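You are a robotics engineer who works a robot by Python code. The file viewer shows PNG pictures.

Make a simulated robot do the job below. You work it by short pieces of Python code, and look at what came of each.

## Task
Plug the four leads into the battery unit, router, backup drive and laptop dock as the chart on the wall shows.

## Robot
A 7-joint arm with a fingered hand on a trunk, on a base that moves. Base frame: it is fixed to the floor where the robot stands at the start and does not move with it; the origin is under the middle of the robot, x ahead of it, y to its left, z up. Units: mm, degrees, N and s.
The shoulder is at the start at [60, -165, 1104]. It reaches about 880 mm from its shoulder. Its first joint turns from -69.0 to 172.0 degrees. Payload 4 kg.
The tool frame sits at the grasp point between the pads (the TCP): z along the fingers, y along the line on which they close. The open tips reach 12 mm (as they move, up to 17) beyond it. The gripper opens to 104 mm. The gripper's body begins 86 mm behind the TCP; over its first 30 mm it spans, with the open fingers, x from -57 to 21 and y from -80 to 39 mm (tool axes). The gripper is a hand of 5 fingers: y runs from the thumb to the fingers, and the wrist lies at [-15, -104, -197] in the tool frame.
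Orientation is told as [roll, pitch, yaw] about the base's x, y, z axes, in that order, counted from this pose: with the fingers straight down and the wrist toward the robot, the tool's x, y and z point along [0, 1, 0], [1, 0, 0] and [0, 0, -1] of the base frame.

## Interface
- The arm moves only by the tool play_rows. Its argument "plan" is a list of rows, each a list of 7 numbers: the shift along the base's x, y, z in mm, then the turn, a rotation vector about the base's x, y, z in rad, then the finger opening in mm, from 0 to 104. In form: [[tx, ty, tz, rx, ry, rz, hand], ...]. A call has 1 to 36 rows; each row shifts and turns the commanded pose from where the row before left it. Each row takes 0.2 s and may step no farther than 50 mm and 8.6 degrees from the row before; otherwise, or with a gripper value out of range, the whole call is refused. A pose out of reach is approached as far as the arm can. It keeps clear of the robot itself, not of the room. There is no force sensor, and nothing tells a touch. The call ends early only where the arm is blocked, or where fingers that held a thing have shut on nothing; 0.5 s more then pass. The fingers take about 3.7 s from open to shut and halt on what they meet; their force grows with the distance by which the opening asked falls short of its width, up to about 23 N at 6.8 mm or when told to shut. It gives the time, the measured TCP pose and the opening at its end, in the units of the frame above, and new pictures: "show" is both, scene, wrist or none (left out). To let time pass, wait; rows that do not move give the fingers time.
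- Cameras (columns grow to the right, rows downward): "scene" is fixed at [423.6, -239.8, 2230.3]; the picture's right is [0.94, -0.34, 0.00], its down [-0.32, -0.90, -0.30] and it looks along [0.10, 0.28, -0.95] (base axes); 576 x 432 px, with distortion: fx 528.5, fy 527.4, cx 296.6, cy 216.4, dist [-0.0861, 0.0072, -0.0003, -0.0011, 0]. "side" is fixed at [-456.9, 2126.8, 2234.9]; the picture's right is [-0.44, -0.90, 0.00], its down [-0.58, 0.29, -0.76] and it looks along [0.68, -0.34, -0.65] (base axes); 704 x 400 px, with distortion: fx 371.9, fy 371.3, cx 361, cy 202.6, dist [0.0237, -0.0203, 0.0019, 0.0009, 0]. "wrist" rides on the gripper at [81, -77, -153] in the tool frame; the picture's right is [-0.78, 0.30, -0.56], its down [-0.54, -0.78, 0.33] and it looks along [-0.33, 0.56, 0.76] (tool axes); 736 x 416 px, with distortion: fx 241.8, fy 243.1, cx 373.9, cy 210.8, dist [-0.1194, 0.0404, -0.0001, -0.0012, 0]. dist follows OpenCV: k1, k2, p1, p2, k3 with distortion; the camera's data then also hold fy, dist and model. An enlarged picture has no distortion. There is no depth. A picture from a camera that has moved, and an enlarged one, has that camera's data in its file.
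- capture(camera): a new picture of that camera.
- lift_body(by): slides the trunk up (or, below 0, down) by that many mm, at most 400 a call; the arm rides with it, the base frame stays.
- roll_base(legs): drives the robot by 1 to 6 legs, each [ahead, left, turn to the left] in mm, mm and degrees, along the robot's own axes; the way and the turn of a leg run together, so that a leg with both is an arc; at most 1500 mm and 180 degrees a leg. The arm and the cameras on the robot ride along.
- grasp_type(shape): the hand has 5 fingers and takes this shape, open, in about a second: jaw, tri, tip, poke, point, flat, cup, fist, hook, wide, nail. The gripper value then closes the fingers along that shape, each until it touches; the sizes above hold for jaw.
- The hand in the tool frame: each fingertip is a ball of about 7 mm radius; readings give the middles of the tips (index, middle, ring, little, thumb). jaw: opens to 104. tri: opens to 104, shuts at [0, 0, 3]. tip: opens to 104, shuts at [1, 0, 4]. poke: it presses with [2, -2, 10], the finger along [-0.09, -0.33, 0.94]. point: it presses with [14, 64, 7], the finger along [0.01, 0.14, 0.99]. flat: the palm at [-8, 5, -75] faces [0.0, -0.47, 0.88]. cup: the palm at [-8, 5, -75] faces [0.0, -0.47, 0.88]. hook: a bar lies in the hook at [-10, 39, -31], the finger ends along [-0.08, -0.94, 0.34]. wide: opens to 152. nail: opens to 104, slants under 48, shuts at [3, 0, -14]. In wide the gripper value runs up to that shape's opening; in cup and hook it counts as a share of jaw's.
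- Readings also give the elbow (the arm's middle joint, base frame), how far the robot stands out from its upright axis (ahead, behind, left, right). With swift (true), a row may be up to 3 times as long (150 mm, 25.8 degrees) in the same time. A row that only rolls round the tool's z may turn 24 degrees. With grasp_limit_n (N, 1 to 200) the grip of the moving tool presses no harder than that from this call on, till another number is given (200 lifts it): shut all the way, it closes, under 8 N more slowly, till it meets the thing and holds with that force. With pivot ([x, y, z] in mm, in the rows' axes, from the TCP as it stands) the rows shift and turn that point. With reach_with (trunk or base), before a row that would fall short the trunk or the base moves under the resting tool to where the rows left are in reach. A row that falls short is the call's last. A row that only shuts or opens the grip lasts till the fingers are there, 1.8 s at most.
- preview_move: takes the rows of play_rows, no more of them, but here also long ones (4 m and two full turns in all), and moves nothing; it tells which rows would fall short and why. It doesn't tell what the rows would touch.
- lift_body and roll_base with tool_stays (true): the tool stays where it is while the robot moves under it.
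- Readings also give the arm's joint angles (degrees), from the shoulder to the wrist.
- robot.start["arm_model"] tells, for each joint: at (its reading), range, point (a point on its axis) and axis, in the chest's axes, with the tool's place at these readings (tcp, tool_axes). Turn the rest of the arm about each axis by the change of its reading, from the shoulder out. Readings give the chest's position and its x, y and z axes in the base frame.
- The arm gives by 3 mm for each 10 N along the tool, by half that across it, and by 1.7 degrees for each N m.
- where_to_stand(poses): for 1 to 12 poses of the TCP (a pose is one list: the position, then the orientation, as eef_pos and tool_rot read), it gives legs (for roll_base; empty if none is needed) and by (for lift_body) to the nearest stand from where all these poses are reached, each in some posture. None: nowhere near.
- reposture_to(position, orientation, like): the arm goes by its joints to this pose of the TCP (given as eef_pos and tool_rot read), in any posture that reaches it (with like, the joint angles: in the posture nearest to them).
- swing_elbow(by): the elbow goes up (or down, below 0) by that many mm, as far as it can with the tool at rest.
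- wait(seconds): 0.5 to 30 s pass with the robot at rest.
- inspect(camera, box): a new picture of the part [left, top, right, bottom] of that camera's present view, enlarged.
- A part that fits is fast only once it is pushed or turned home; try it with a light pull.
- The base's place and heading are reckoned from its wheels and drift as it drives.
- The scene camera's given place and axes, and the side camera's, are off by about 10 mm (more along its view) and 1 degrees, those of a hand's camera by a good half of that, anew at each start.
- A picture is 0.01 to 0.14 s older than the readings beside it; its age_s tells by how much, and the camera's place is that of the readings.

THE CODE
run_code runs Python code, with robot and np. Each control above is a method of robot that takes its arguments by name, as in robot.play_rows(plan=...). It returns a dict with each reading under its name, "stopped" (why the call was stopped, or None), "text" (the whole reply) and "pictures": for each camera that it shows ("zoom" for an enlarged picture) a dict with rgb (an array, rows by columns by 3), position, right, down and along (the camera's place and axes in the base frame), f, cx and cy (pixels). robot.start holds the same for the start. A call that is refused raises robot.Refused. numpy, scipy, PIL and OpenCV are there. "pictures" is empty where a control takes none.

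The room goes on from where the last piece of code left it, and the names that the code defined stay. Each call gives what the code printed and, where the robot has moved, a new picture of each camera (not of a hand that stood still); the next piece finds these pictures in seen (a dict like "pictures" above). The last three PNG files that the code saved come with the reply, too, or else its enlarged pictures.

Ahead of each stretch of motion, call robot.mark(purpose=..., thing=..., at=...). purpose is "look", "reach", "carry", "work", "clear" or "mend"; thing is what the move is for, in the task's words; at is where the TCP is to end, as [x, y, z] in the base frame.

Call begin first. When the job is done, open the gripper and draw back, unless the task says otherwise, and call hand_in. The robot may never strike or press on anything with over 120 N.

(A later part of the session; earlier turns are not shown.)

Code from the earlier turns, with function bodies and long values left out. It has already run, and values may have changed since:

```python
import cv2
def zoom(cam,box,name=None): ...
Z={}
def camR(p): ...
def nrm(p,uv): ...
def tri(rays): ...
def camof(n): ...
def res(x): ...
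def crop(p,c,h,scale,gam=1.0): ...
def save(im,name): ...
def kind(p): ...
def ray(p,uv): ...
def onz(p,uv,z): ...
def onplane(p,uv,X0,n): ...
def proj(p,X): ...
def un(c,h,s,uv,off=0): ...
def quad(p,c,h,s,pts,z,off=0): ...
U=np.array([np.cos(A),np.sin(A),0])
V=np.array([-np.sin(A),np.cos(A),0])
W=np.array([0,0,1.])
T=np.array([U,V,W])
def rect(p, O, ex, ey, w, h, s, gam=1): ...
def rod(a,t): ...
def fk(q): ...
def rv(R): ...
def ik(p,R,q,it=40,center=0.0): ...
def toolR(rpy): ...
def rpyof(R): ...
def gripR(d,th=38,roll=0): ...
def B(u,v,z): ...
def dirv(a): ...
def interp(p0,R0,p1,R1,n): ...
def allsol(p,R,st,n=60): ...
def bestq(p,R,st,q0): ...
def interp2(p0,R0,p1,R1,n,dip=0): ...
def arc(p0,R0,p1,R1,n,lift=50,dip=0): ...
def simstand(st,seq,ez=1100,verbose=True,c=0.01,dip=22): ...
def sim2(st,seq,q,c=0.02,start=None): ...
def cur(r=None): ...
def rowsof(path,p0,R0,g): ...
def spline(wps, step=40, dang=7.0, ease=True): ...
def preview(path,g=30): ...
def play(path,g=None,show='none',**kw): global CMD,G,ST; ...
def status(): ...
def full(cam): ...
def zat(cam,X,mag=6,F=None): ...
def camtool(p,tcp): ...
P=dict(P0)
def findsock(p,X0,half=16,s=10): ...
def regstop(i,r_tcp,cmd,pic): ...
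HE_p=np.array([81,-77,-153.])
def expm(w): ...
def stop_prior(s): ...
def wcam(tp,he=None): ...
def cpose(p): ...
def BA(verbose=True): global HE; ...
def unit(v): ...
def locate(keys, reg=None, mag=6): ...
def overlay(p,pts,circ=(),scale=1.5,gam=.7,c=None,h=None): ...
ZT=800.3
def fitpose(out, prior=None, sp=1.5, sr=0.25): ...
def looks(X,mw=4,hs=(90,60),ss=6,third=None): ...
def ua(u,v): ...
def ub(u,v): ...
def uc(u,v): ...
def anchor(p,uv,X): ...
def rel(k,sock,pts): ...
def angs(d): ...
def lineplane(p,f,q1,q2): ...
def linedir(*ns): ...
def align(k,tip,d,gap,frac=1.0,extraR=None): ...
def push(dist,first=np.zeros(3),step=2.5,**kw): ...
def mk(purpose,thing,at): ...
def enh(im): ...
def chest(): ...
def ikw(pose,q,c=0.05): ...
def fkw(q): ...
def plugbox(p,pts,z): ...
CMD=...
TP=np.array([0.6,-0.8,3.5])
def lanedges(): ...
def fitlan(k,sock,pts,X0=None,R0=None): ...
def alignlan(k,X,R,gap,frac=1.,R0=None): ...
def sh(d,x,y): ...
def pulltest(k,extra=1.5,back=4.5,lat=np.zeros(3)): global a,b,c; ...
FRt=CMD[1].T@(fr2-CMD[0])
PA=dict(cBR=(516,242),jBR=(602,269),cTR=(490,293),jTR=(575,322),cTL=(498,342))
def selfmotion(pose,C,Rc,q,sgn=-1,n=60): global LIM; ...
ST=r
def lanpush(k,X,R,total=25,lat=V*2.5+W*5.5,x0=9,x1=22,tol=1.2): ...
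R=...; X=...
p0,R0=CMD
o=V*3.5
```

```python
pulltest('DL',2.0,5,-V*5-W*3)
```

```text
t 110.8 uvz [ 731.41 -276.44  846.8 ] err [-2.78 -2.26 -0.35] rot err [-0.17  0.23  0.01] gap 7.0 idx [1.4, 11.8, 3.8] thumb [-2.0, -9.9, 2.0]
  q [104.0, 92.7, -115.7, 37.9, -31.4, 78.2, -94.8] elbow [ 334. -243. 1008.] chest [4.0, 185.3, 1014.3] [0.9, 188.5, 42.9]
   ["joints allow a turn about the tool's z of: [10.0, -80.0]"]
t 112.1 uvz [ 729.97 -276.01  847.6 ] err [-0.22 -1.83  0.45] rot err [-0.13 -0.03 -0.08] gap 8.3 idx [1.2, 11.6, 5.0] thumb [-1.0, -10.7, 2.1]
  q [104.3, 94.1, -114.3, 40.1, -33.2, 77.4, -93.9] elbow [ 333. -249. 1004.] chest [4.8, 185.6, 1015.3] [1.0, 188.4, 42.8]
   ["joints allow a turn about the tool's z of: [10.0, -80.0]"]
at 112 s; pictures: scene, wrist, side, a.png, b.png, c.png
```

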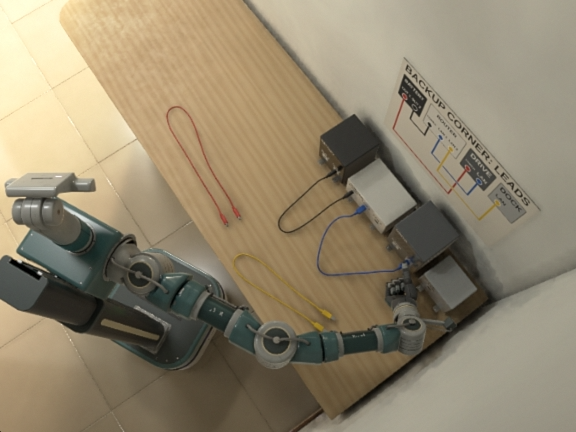

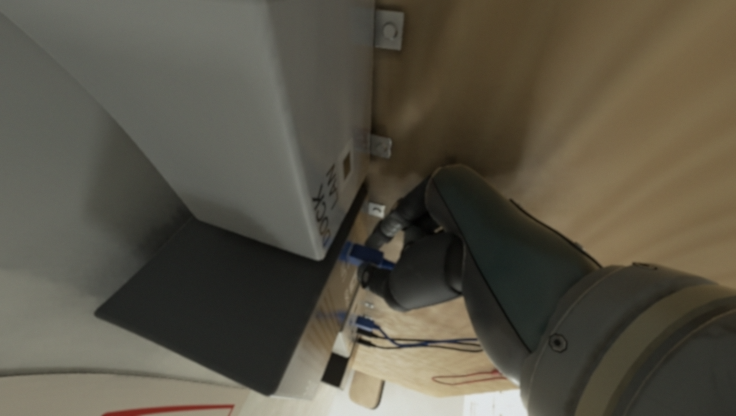

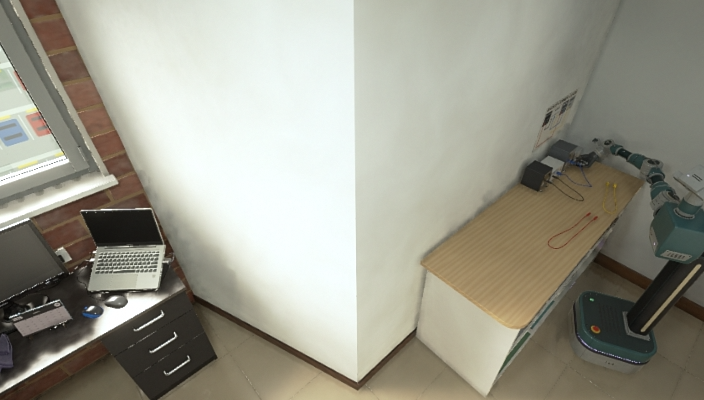

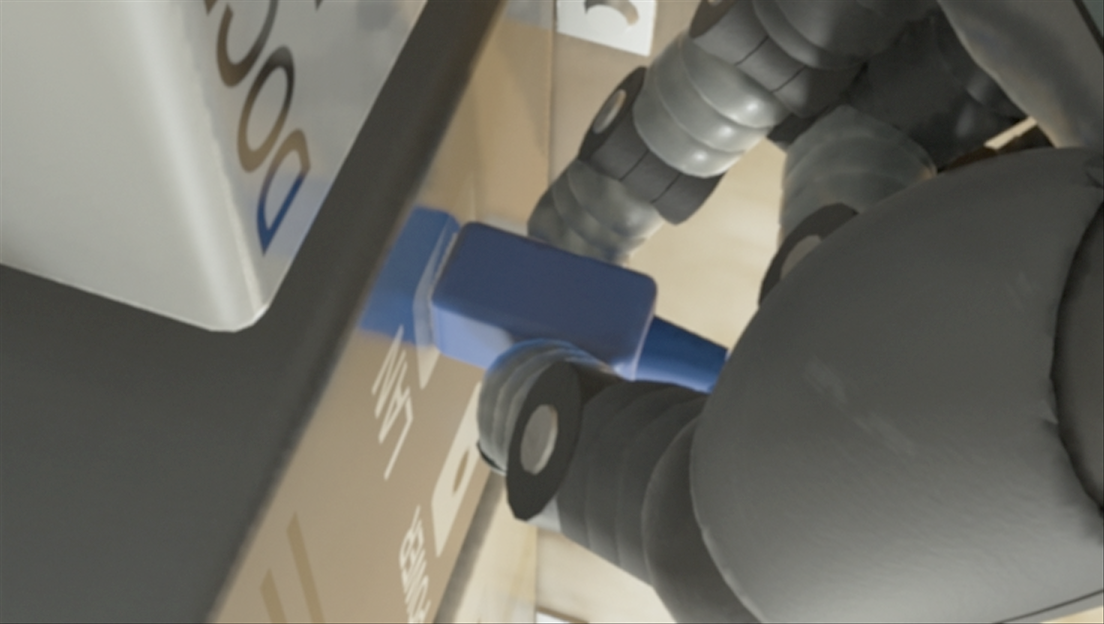

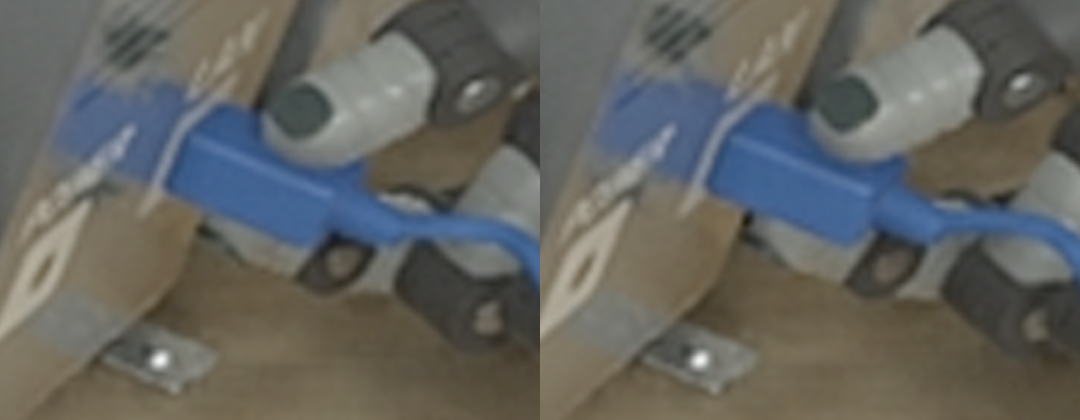

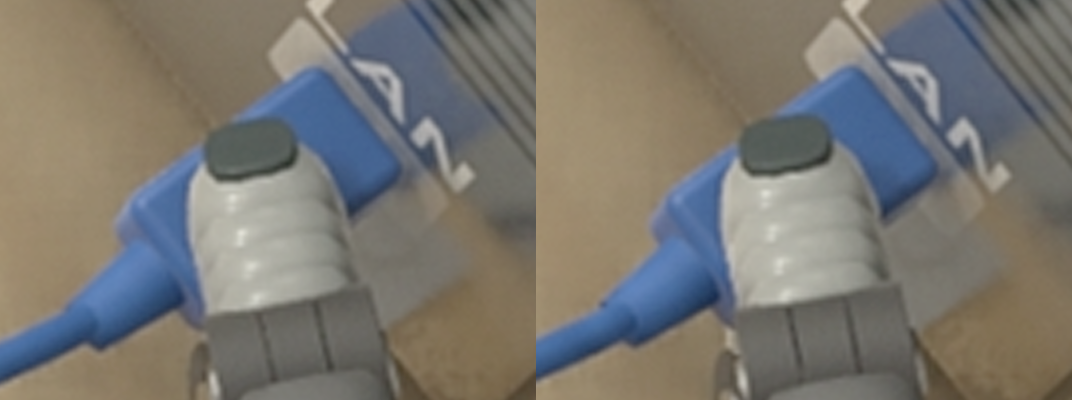

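```python
def depthview(keys,s=14):
    rows=[]
    for k in keys:
        pc=zat('scene',P[k]-U*15);pd=zat('side',P[k]-U*15)
        lan=k in('L1','L2','DL','KL')
        i1=rect(pc,P[k]-U*15+W*(6 if lan else 0),U,V,22,11,s,.7).copy();i2=rect(pd,P[k]-U*15+V*(7.5 if lan else 0),U,W,22,11,s,.7).copy()
        for im in (i1,i2):
            for x in (37,12): cv2.line(im,(x*s,0),(x*s,22*s),(255,0,0),1)
            cv2.putText(im,k,(5,20),0,.7,(255,255,255),2)
        rows.append(np.hstack([i1,i2]))
    return np.vstack(rows)
save(depthview(['L1','DL']),'a.png');save(depthview(['OUT2','RP']),'b.png')
pw=zat('wrist',P['DL']-U*5);pw2=zat('wrist',P['L1']-U*5)
save(np.hstack([crop(pw,(368,208),100,3,.6),crop(pw2,(368,208),50,6,.6)]),'c.png')
```

```text
at 112 s; pictures: a.png, b.png, c.png
```

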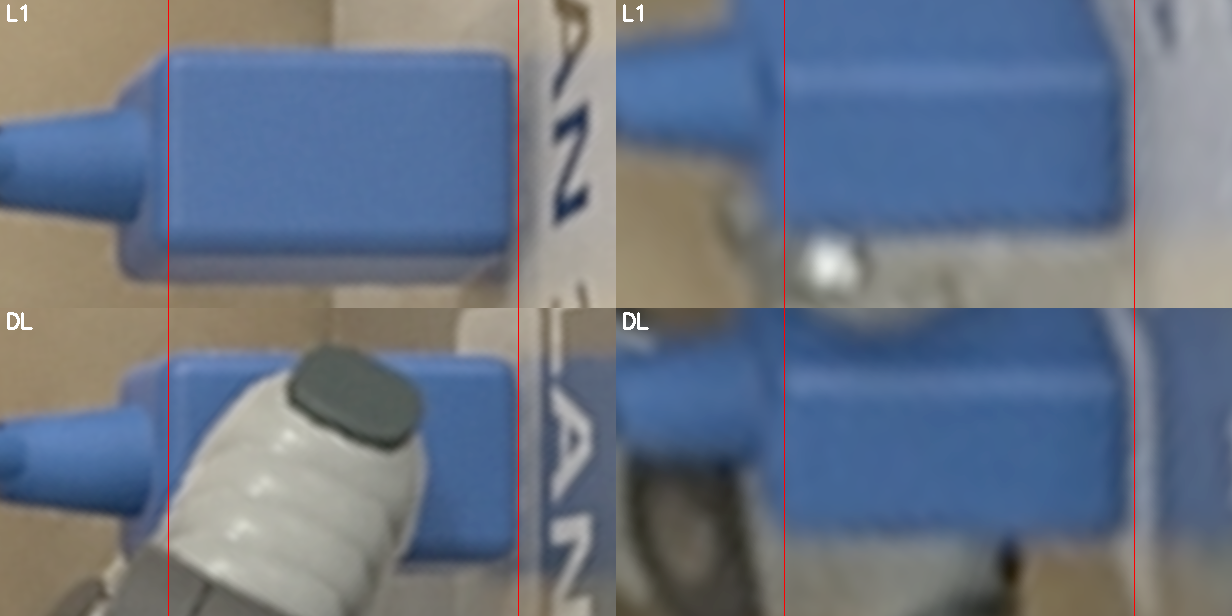

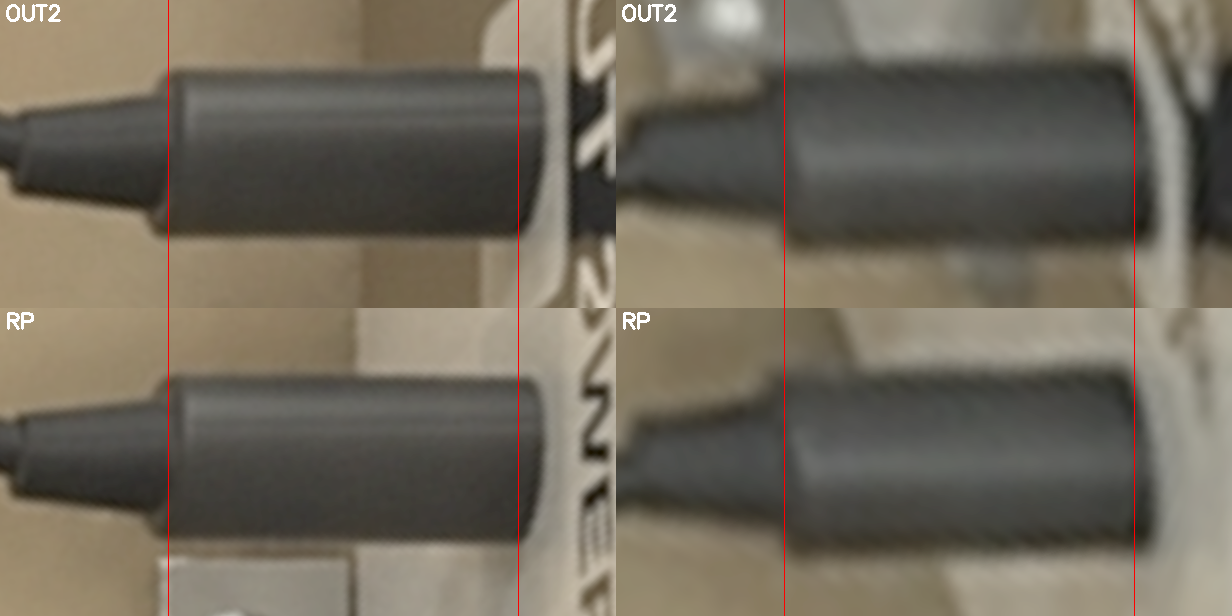

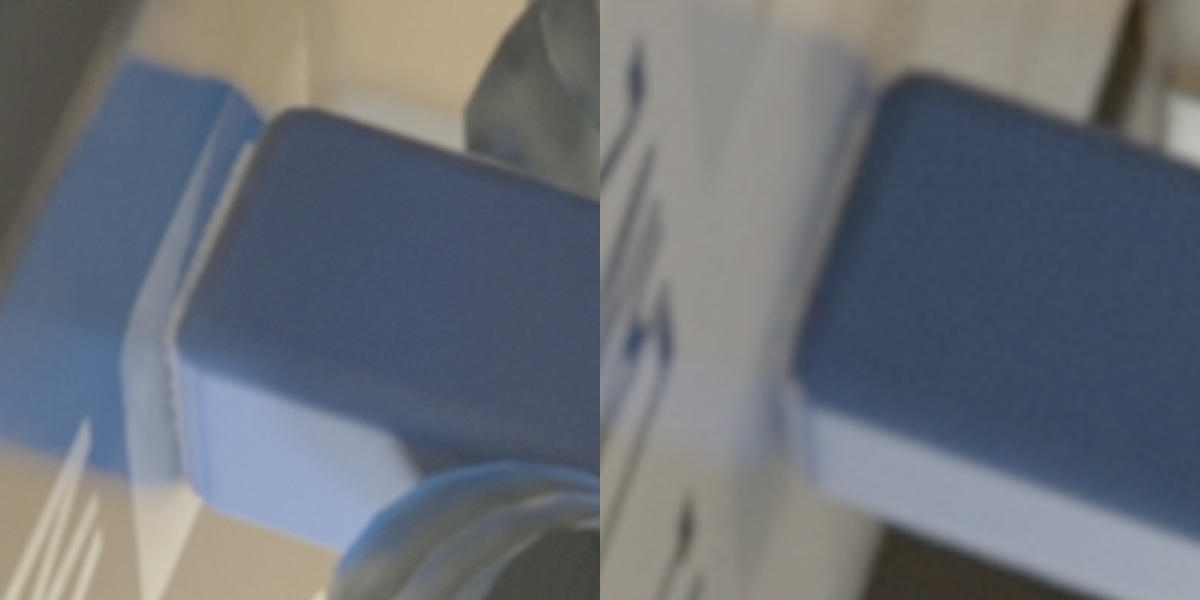

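```python
py=Z['s_y'];q=[un((345,240),55,5,t,550) for t in [(905,372),(957,292),(1058,360),(1006,438),(588,117)]]
j=(onz(py,q[0],ZT+13.4)+onz(py,q[1],ZT+13.4))/2;t_=(onz(py,q[2],ZT+13.4)+onz(py,q[3],ZT+13.4))/2;e_=onz(py,q[4],ZT+7.5)
fr=j;d=unit((t_-e_)*[1,1,0]);print(T@fr,angs(d))
gp=fr-17.5*d;gp[2]=ZT+9.2
Rg=gripR(d,35,-3);pg=(gp-Rg@TP,Rg);hov=(pg[0]+W*28,Rg)
p0,R0=CMD
Ro=gripR(dirv(-6),35,73)
out=interp(p0,R0,p0-V*26-U*16+W*2,Ro,3)
path=out+spline([out[-1],(p0-V*38-U*55+W*40,gripR(dirv(-18),35,52)),(B(560,-280,890),gripR(dirv(-50),35,15)),(hov[0]+W*12,Rg),hov],38,8)
print(len(path),min((V@(p+R@HE_p)) for p,R in path),min((V@(p+R@[-15,-104,-197])) for p,R in path),V@(p0+R0@HE_p));preview(path+[pg])
Rv=gripR(U,35,86);tgt=(P['L2']-U*23+W*2-Rv@FRt,Rv)
path2=spline([pg,(pg[0]+W*50,Rg),(B(590,-190,905),gripR(dirv(-35),35,40)),(B(690,-138,885),gripR(dirv(-4),35,82)),tgt],40,8)
preview(path+path2+[(tgt[0]+U*32,Rv)])
q=np.array(ST['joint angles'])
for i,pp in enumerate(path+path2):
    q,e=ikw(pp,q,0)
    if i%5==0: print(q.round(),round(e,3),(T@fkw(q)[2][3]).round())
```

```text
[ 496.21 -264.68  813.7 ] [-69.11   0.  ]
17 -439.72618848203973 -413.0652325609807 -438.6051752036595
every row is in reach
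every row is in reach
[ 105.   97. -110.   46.  -43.   75.  -89.] 0.0 [ 313. -260.  999.]
[ 96. 111. -85.  78. -87.  71. -57.] 0.0 [ 235. -282. 1004.]
[  81.  114.  -74.  108. -116.   97.  -14.] 0.0 [ 217. -284. 1036.]
[ 21. 113. -40. 114. -95. 114.  25.] 0.0 [ 297. -245. 1131.]
[ 30. 120. -41. 120. -96. 104.  19.] 0.0 [ 257. -247. 1155.]
[ 52. 125. -56. 121. -97.  70.   0.] 0.0 [ 187. -265. 1134.]
[ 72. 117. -76. 101. -63.  52. -45.] 0.0 [ 208. -283. 1059.]
at 112 s; pictures: scene, wrist, side
```

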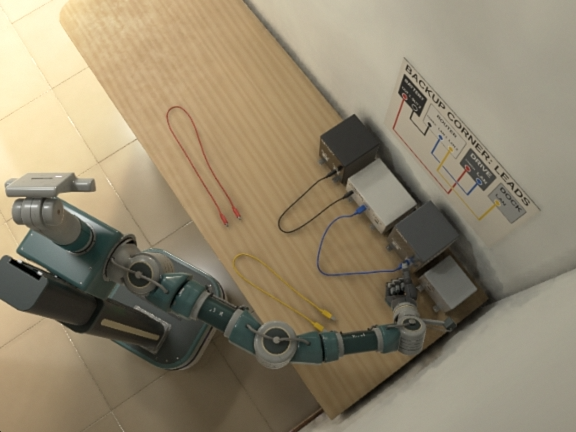

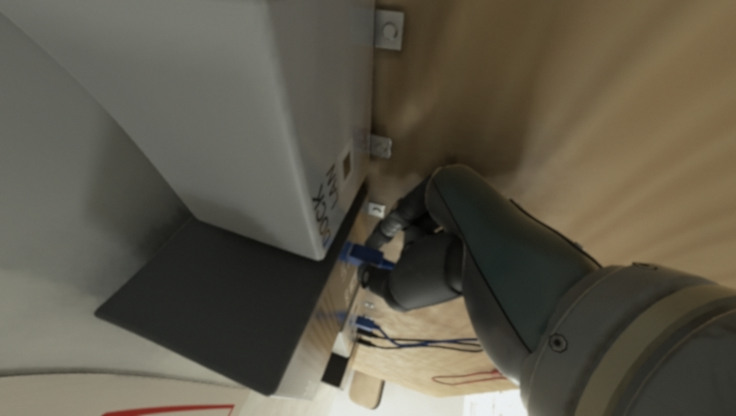

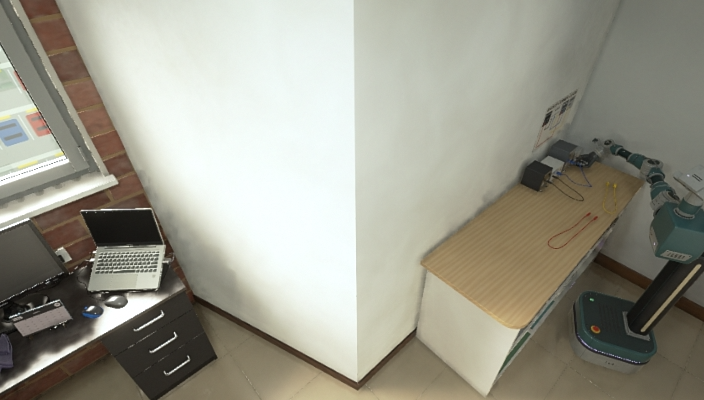

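```python
mk('clear','blue lead',out[-1][0])
play([CMD],25)
mk('reach','yellow lead',pg[0])
play(path,25)
a,b,c=looks(gp)
```

```text
t 113.6 uvz [ 728.98 -276.54  847.5 ] err [-1.22 -2.37  0.35] rot err [-0.12 -0.11 -0.18] gap 24.8 idx [0.1, 20.0, 3.7] thumb [-1.0, -19.7, 2.6]
  q [104.3, 94.2, -114.3, 40.1, -33.1, 77.5, -94.0] elbow [ 326. -246. 1006.] chest [3.2, 186.1, 1013.9] [0.8, 188.4, 42.8]
   ["joints allow a turn about the tool's z of: [10.0, -80.0]"]
t 118.2 uvz [ 487.82 -246.58  839.  ] err [-0.64 -0.34 -1.06] rot err [ 0.19  0.07 -0.2 ] gap 24.2 idx [0.1, 20.0, 3.7] thumb [-1.0, -19.7, 2.6]
  q [19.1, 112.3, -41.5, 114.0, -95.1, 111.9, 27.1] elbow [ 301. -238. 1127.] chest [2.9, 186.9, 1014.0] [0.9, 188.4, 42.8]
   ["joints allow a turn about the tool's z of: [170.0, -110.0]"]
at 118 s; pictures: scene, wrist, side, a.png, b.png, c.png
```

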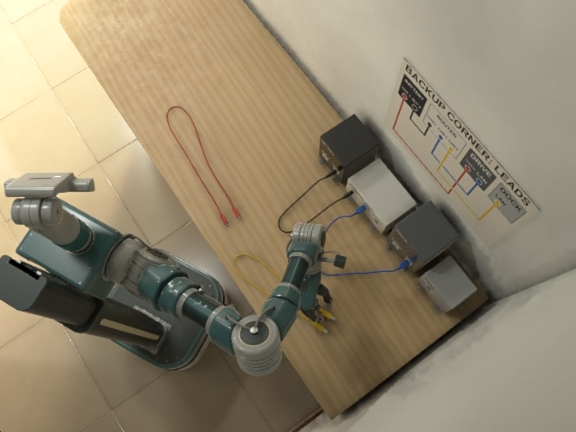

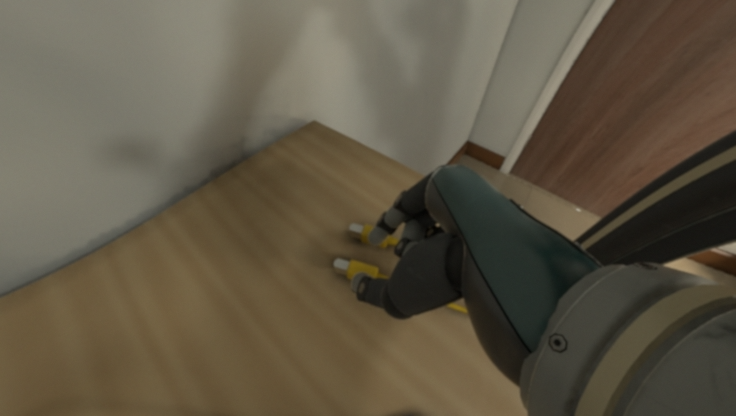

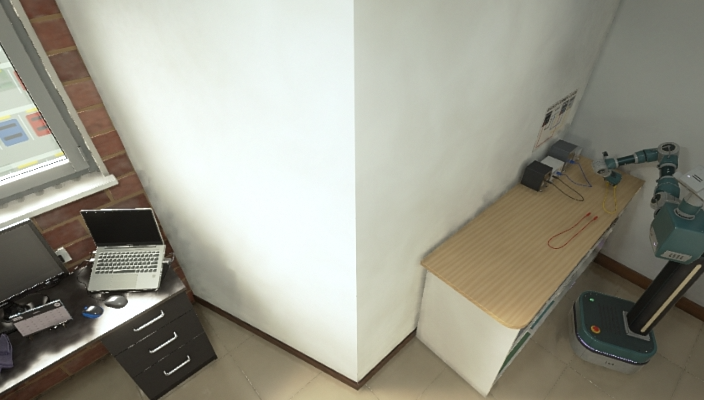

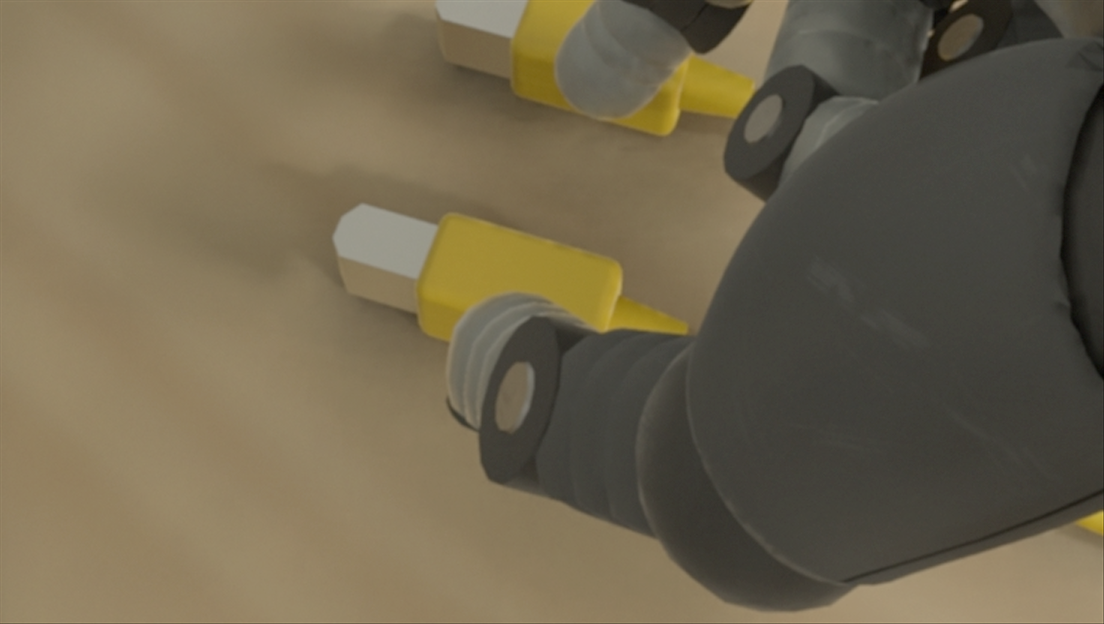

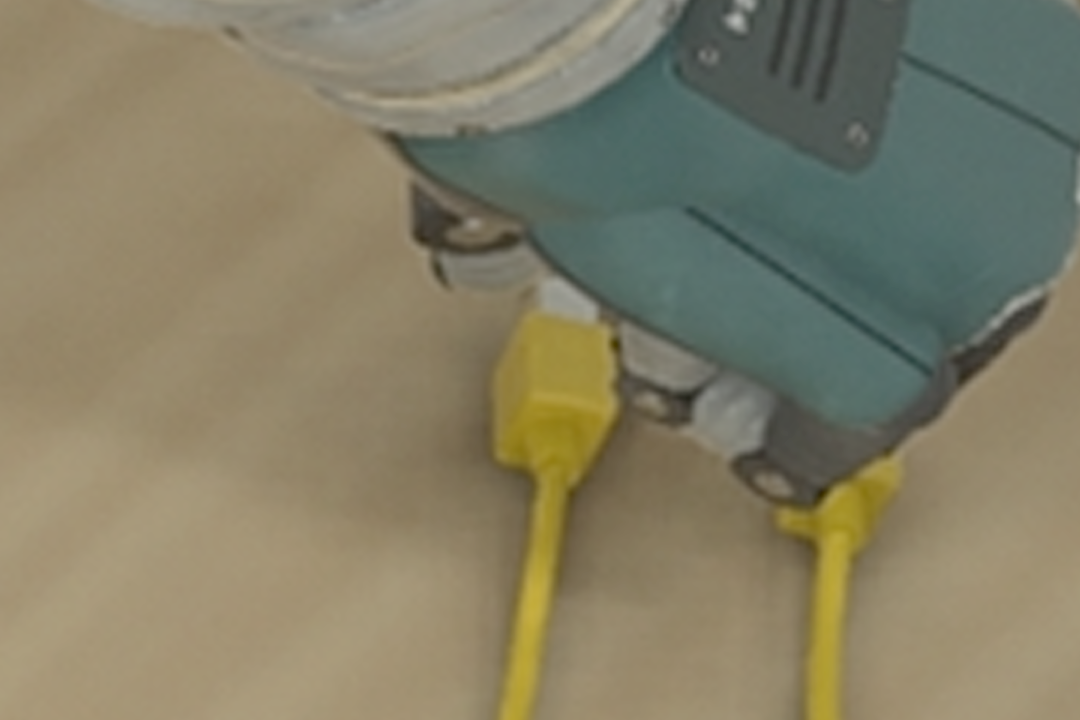

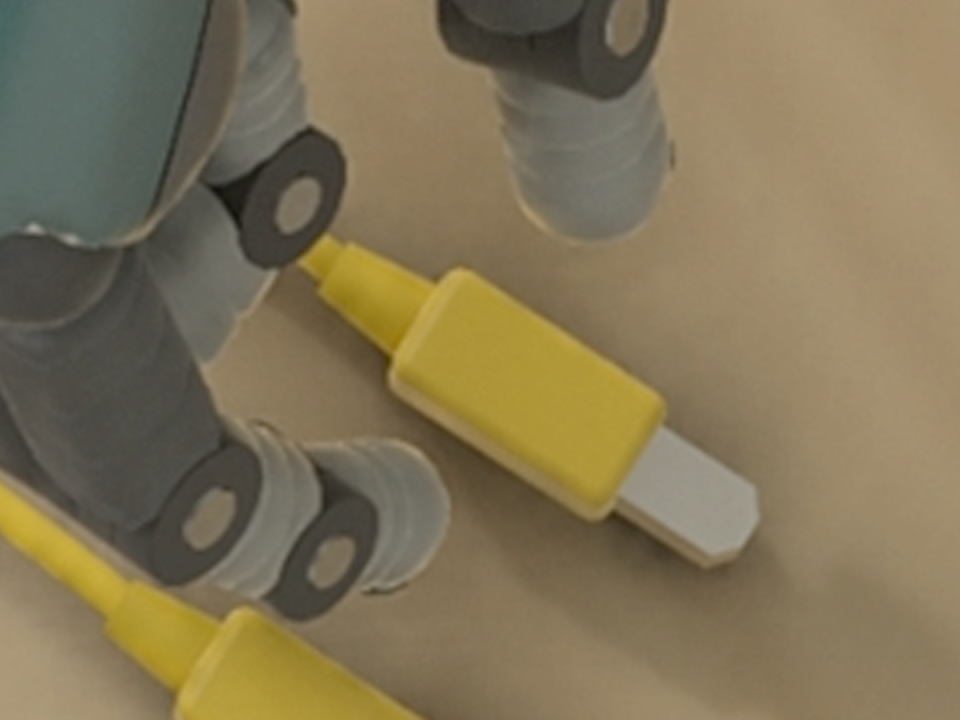

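```python
f1=onz(a,ua(438,226),ZT+13.4);f2=onz(a,ua(417,280),ZT+13.4);dl=((f1+f2)/2-fr)*[1,1,0];print(T@dl)
assert np.linalg.norm(dl)<5
pg=(pg[0]+dl,Rg)
play([(pg[0]+W*z,Rg) for z in (20,10,4,0,0,0,0,0)],[25]*5+[0]*3,grasp_limit_n=200)
a,b,c=looks(gp)
```

```text
[ 0.28 -0.85  0.  ]
t 121.3 uvz [ 486.68 -246.55  812.4 ] err [-2.06  0.53  0.34] rot err [ 0.19  0.07 -0.2 ] gap 11.0 idx [1.7, 10.7, 3.7] thumb [1.0, -12.3, 2.1]
  q [9.2, 113.4, -38.8, 113.4, -93.9, 104.8, 29.3] elbow [ 316. -225. 1140.] chest [2.7, 186.0, 1013.5] [0.8, 188.4, 42.8]
   ["joints allow a turn about the tool's z of: [150.0, -110.0]"]
at 121 s; pictures: scene, wrist, side, a.png, b.png, c.png
```

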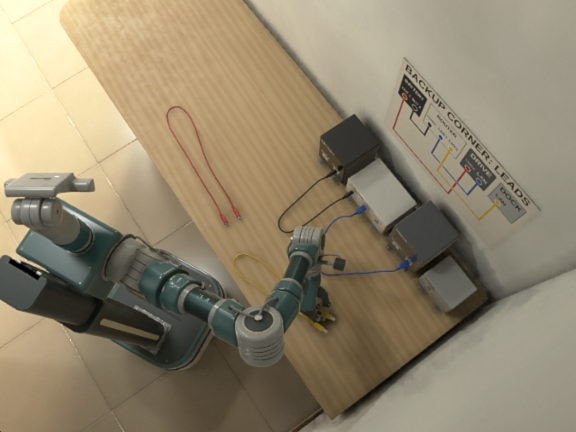

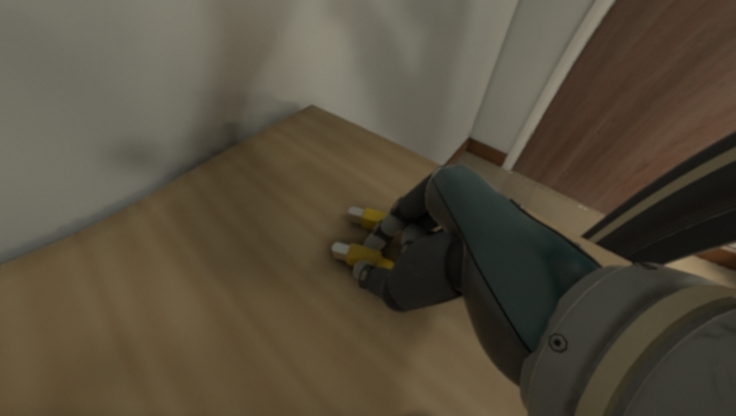

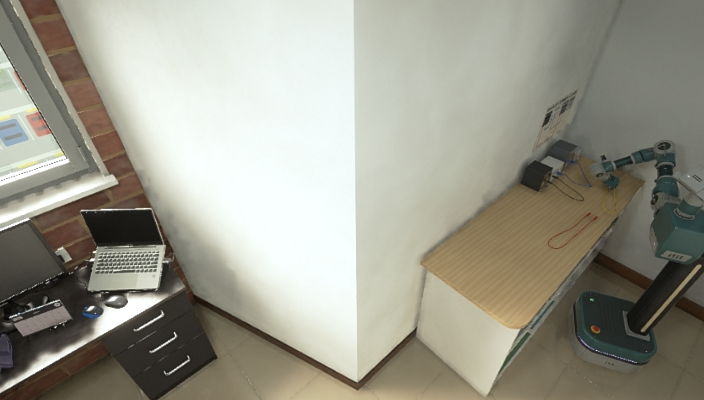

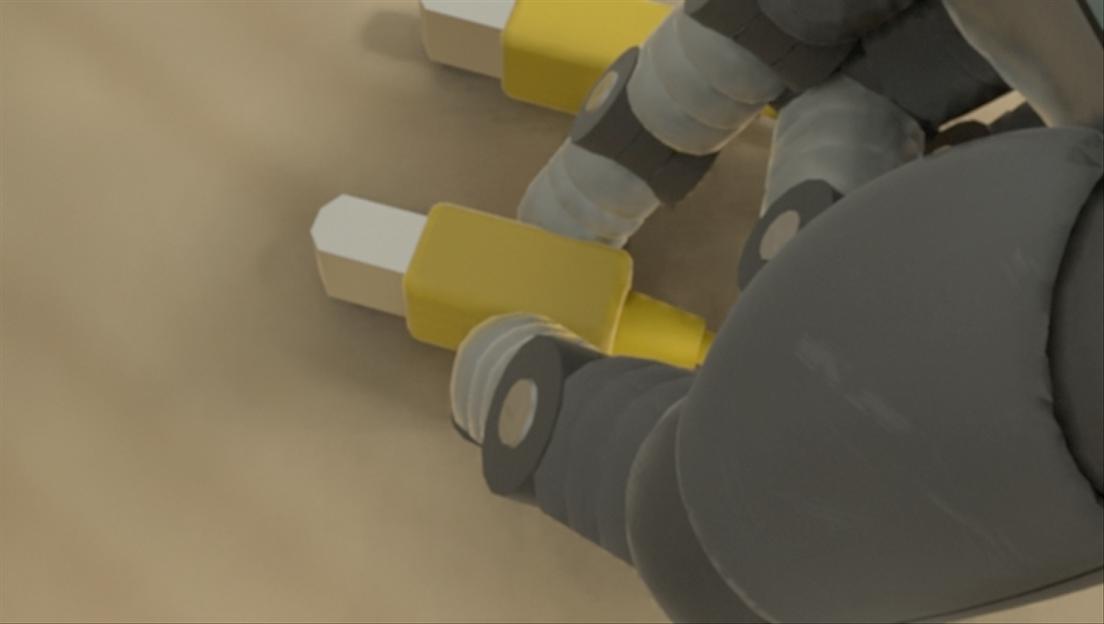

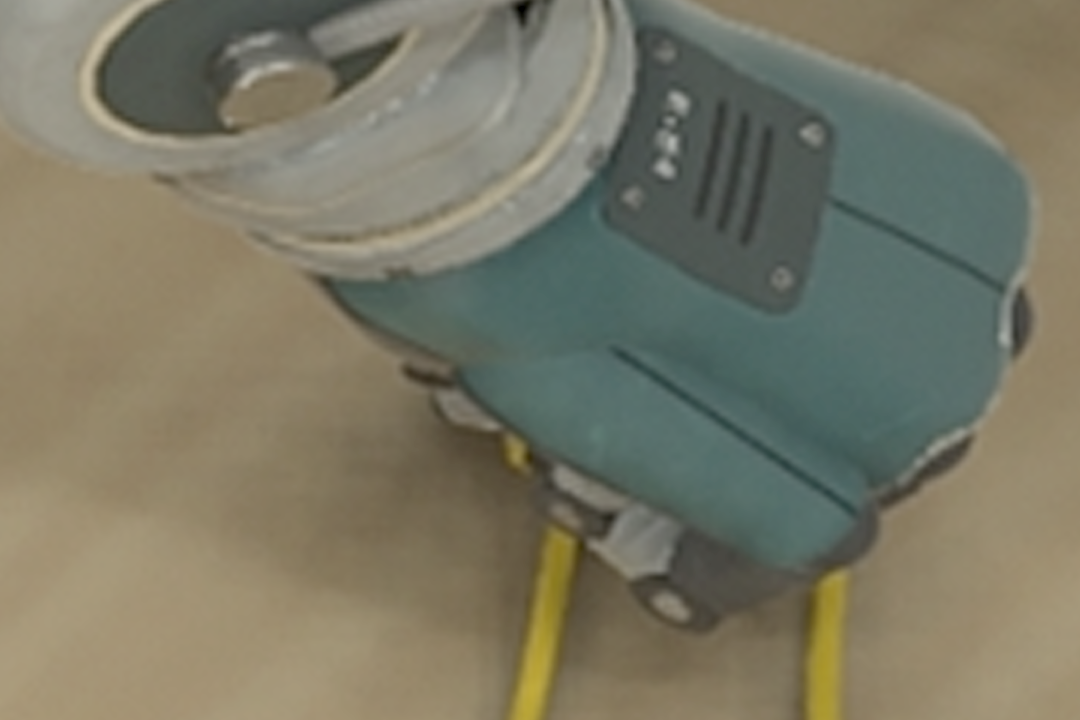

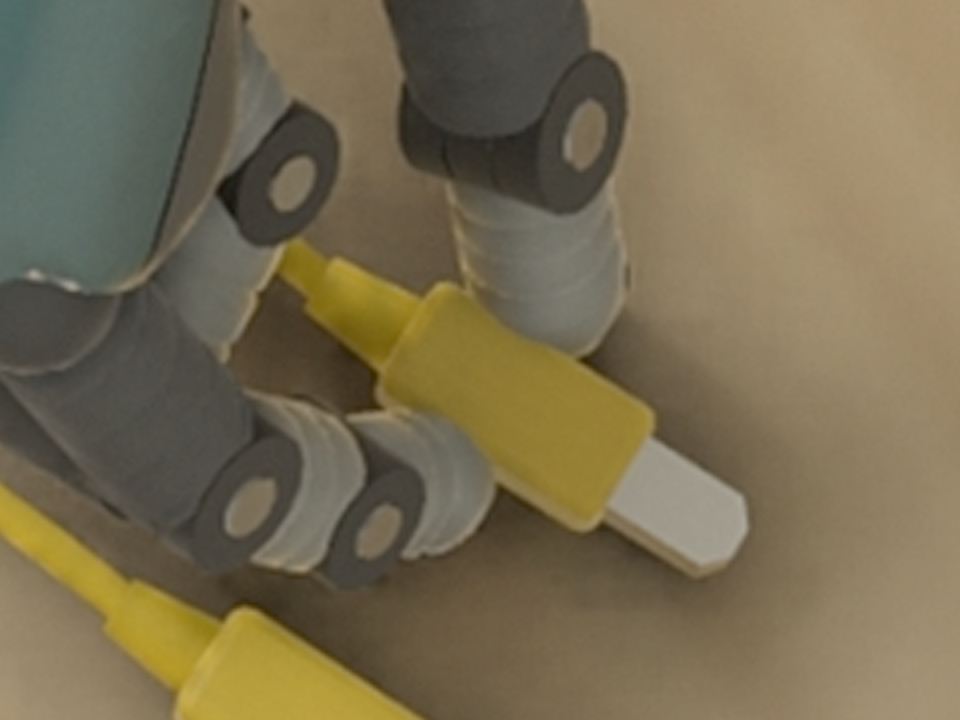

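```python
f1=onz(a,ua(427,216),ZT+13.4);f2=onz(a,ua(405,274),ZT+13.4);fr2=(f1+f2)/2;fr2[2]=ZT+7.5
FRt=CMD[1].T@(fr2-CMD[0]);print(FRt)
Rv=gripR(U,35,85.5);tgt=(P['L2']-U*21+W*.5-Rv@FRt,Rv)
p0,R0=CMD
lift=[(p0+W*z,R0) for z in (5,15)]
path=lift+spline([lift[-1],(p0+W*55+U*15,gripR(dirv(-62),35,4)),(B(590,-185,905),gripR(dirv(-33),35,42)),(B(688,-138,890),gripR(dirv(-4),35,81)),tgt],28,7)
preview(path,0)
mk('carry','yellow lead',tgt[0])
play(path+[tgt],0)
a,b,c=looks(P['L2']-U*15)
```

```text
[13.63 -0.07 14.75]
every row is in reach
t 126.1 uvz [ 708.02 -135.16  846.6 ] err [-0.47  0.02  1.28] rot err [ 0.   -0.02 -0.1 ] gap 11.8 idx [1.7, 10.7, 3.7] thumb [1.0, -12.3, 2.1]
  q [75.0, 105.3, -88.6, 82.2, -36.7, 52.0, -75.5] elbow [ 267. -270. 1029.] chest [3.4, 185.7, 1014.4] [0.9, 188.4, 42.8]
   ["joints allow a turn about the tool's z of: [80.0, -100.0]"]
at 126 s; pictures: scene, wrist, side, a.png, b.png, c.png
```

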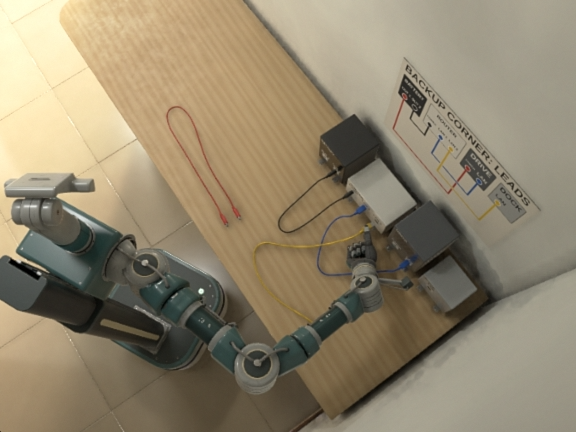

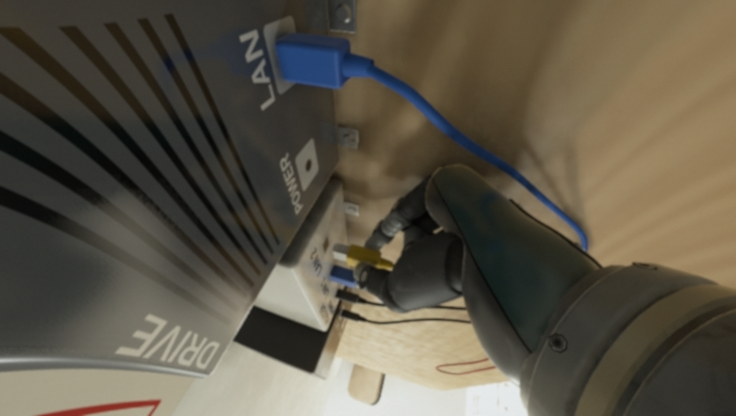

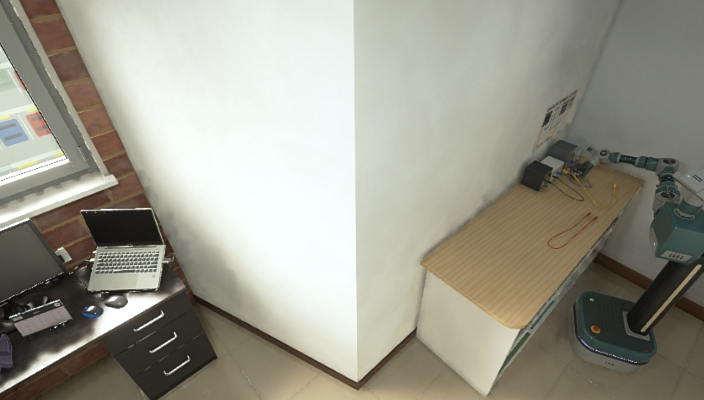

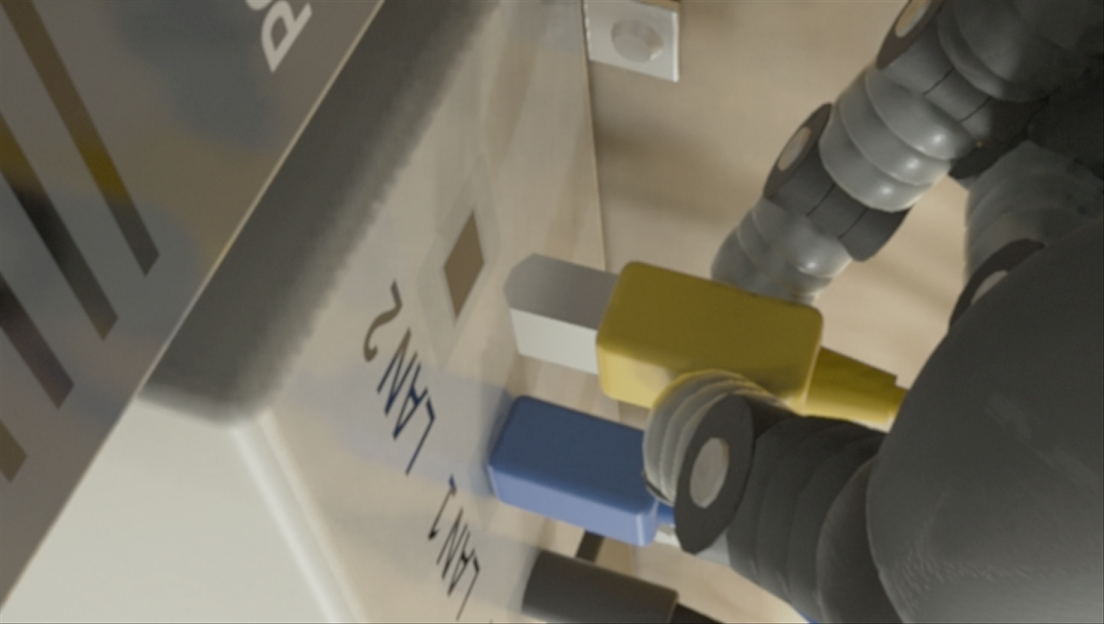

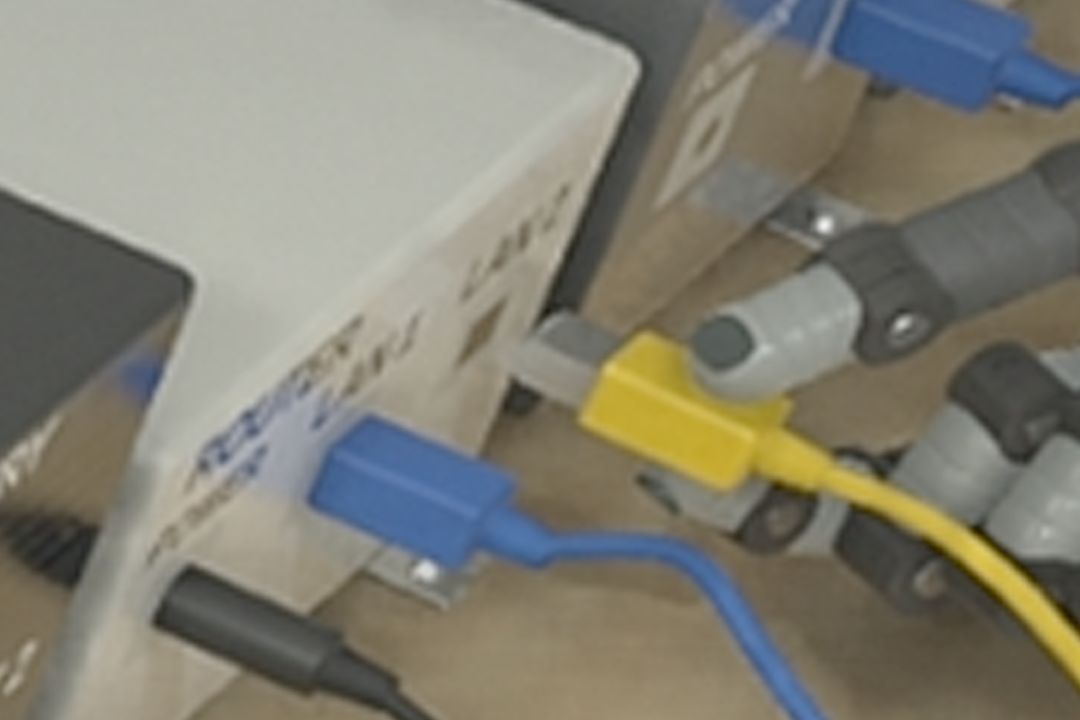

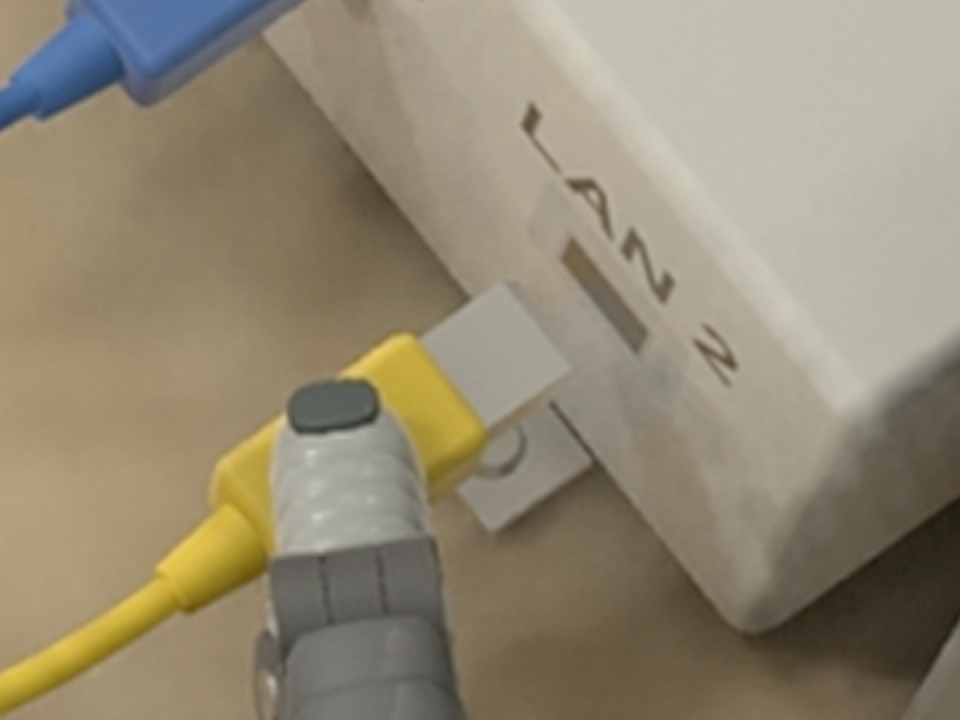

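```python
PA=dict(cBR=(535,253),jBR=(619,276),cTR=(511,308),jTR=(598,330),cTL=(520,353))
PC=dict(cTL=(501,282),cTR=(566,375),jTL=(419,338),jTR=(486,429),end=(173,592))
X,R=fitlan('L2',dict(a=(464,264),c=(605,294),b=(481,333)),dict(a=PA,c=PC,b=dict(end=(826,474))))
tg=alignlan('L2',X,R,2.5,1.,R0=expm(V*np.radians(.5)-W*np.radians(1.)-U*np.radians(1.5))@T.T)
print(T@(tg[0]-CMD[0]),T@np.degrees(rv(tg[1]@CMD[1].T)),'cam',T@(tg[0]+tg[1]@HE_p))
assert np.linalg.norm(tg[0]-CMD[0])<9
play(interp(*CMD,*tg,2)+[tg],0)
a,b,c=looks(P['L2']-U*15)
```

```text
anchor a [0.6  0.47 1.3 ]
anchor c [-0.05  0.03 -0.01]
anchor b [ 0.4  -0.06  0.27]
cost 7.1 front [ 728.33 -130.54  846.81] rot(uvw) [-1.45 -2.17 -0.88]
tip rel [-7.39  0.18  2.76]
[ 4.82 -0.09 -1.21] [-0.02  2.67 -0.16] cam [ 695.68 -300.4   935.33]
t 126.9 uvz [ 713.47 -136.48  845.  ] err [ 0.16 -1.21  0.89] rot err [0.08 0.21 0.04] gap 11.8 idx [0.9, 11.5, 2.9] thumb [1.0, -12.3, 2.1]
  q [74.0, 103.7, -86.7, 79.8, -38.3, 55.1, -72.5] elbow [ 278. -265. 1031.] chest [3.7, 185.8, 1014.4] [0.8, 188.4, 42.8]
   ["joints allow a turn about the tool's z of: [70.0, -100.0]"]
at 127 s; pictures: scene, wrist, side, a.png, b.png, c.png
```

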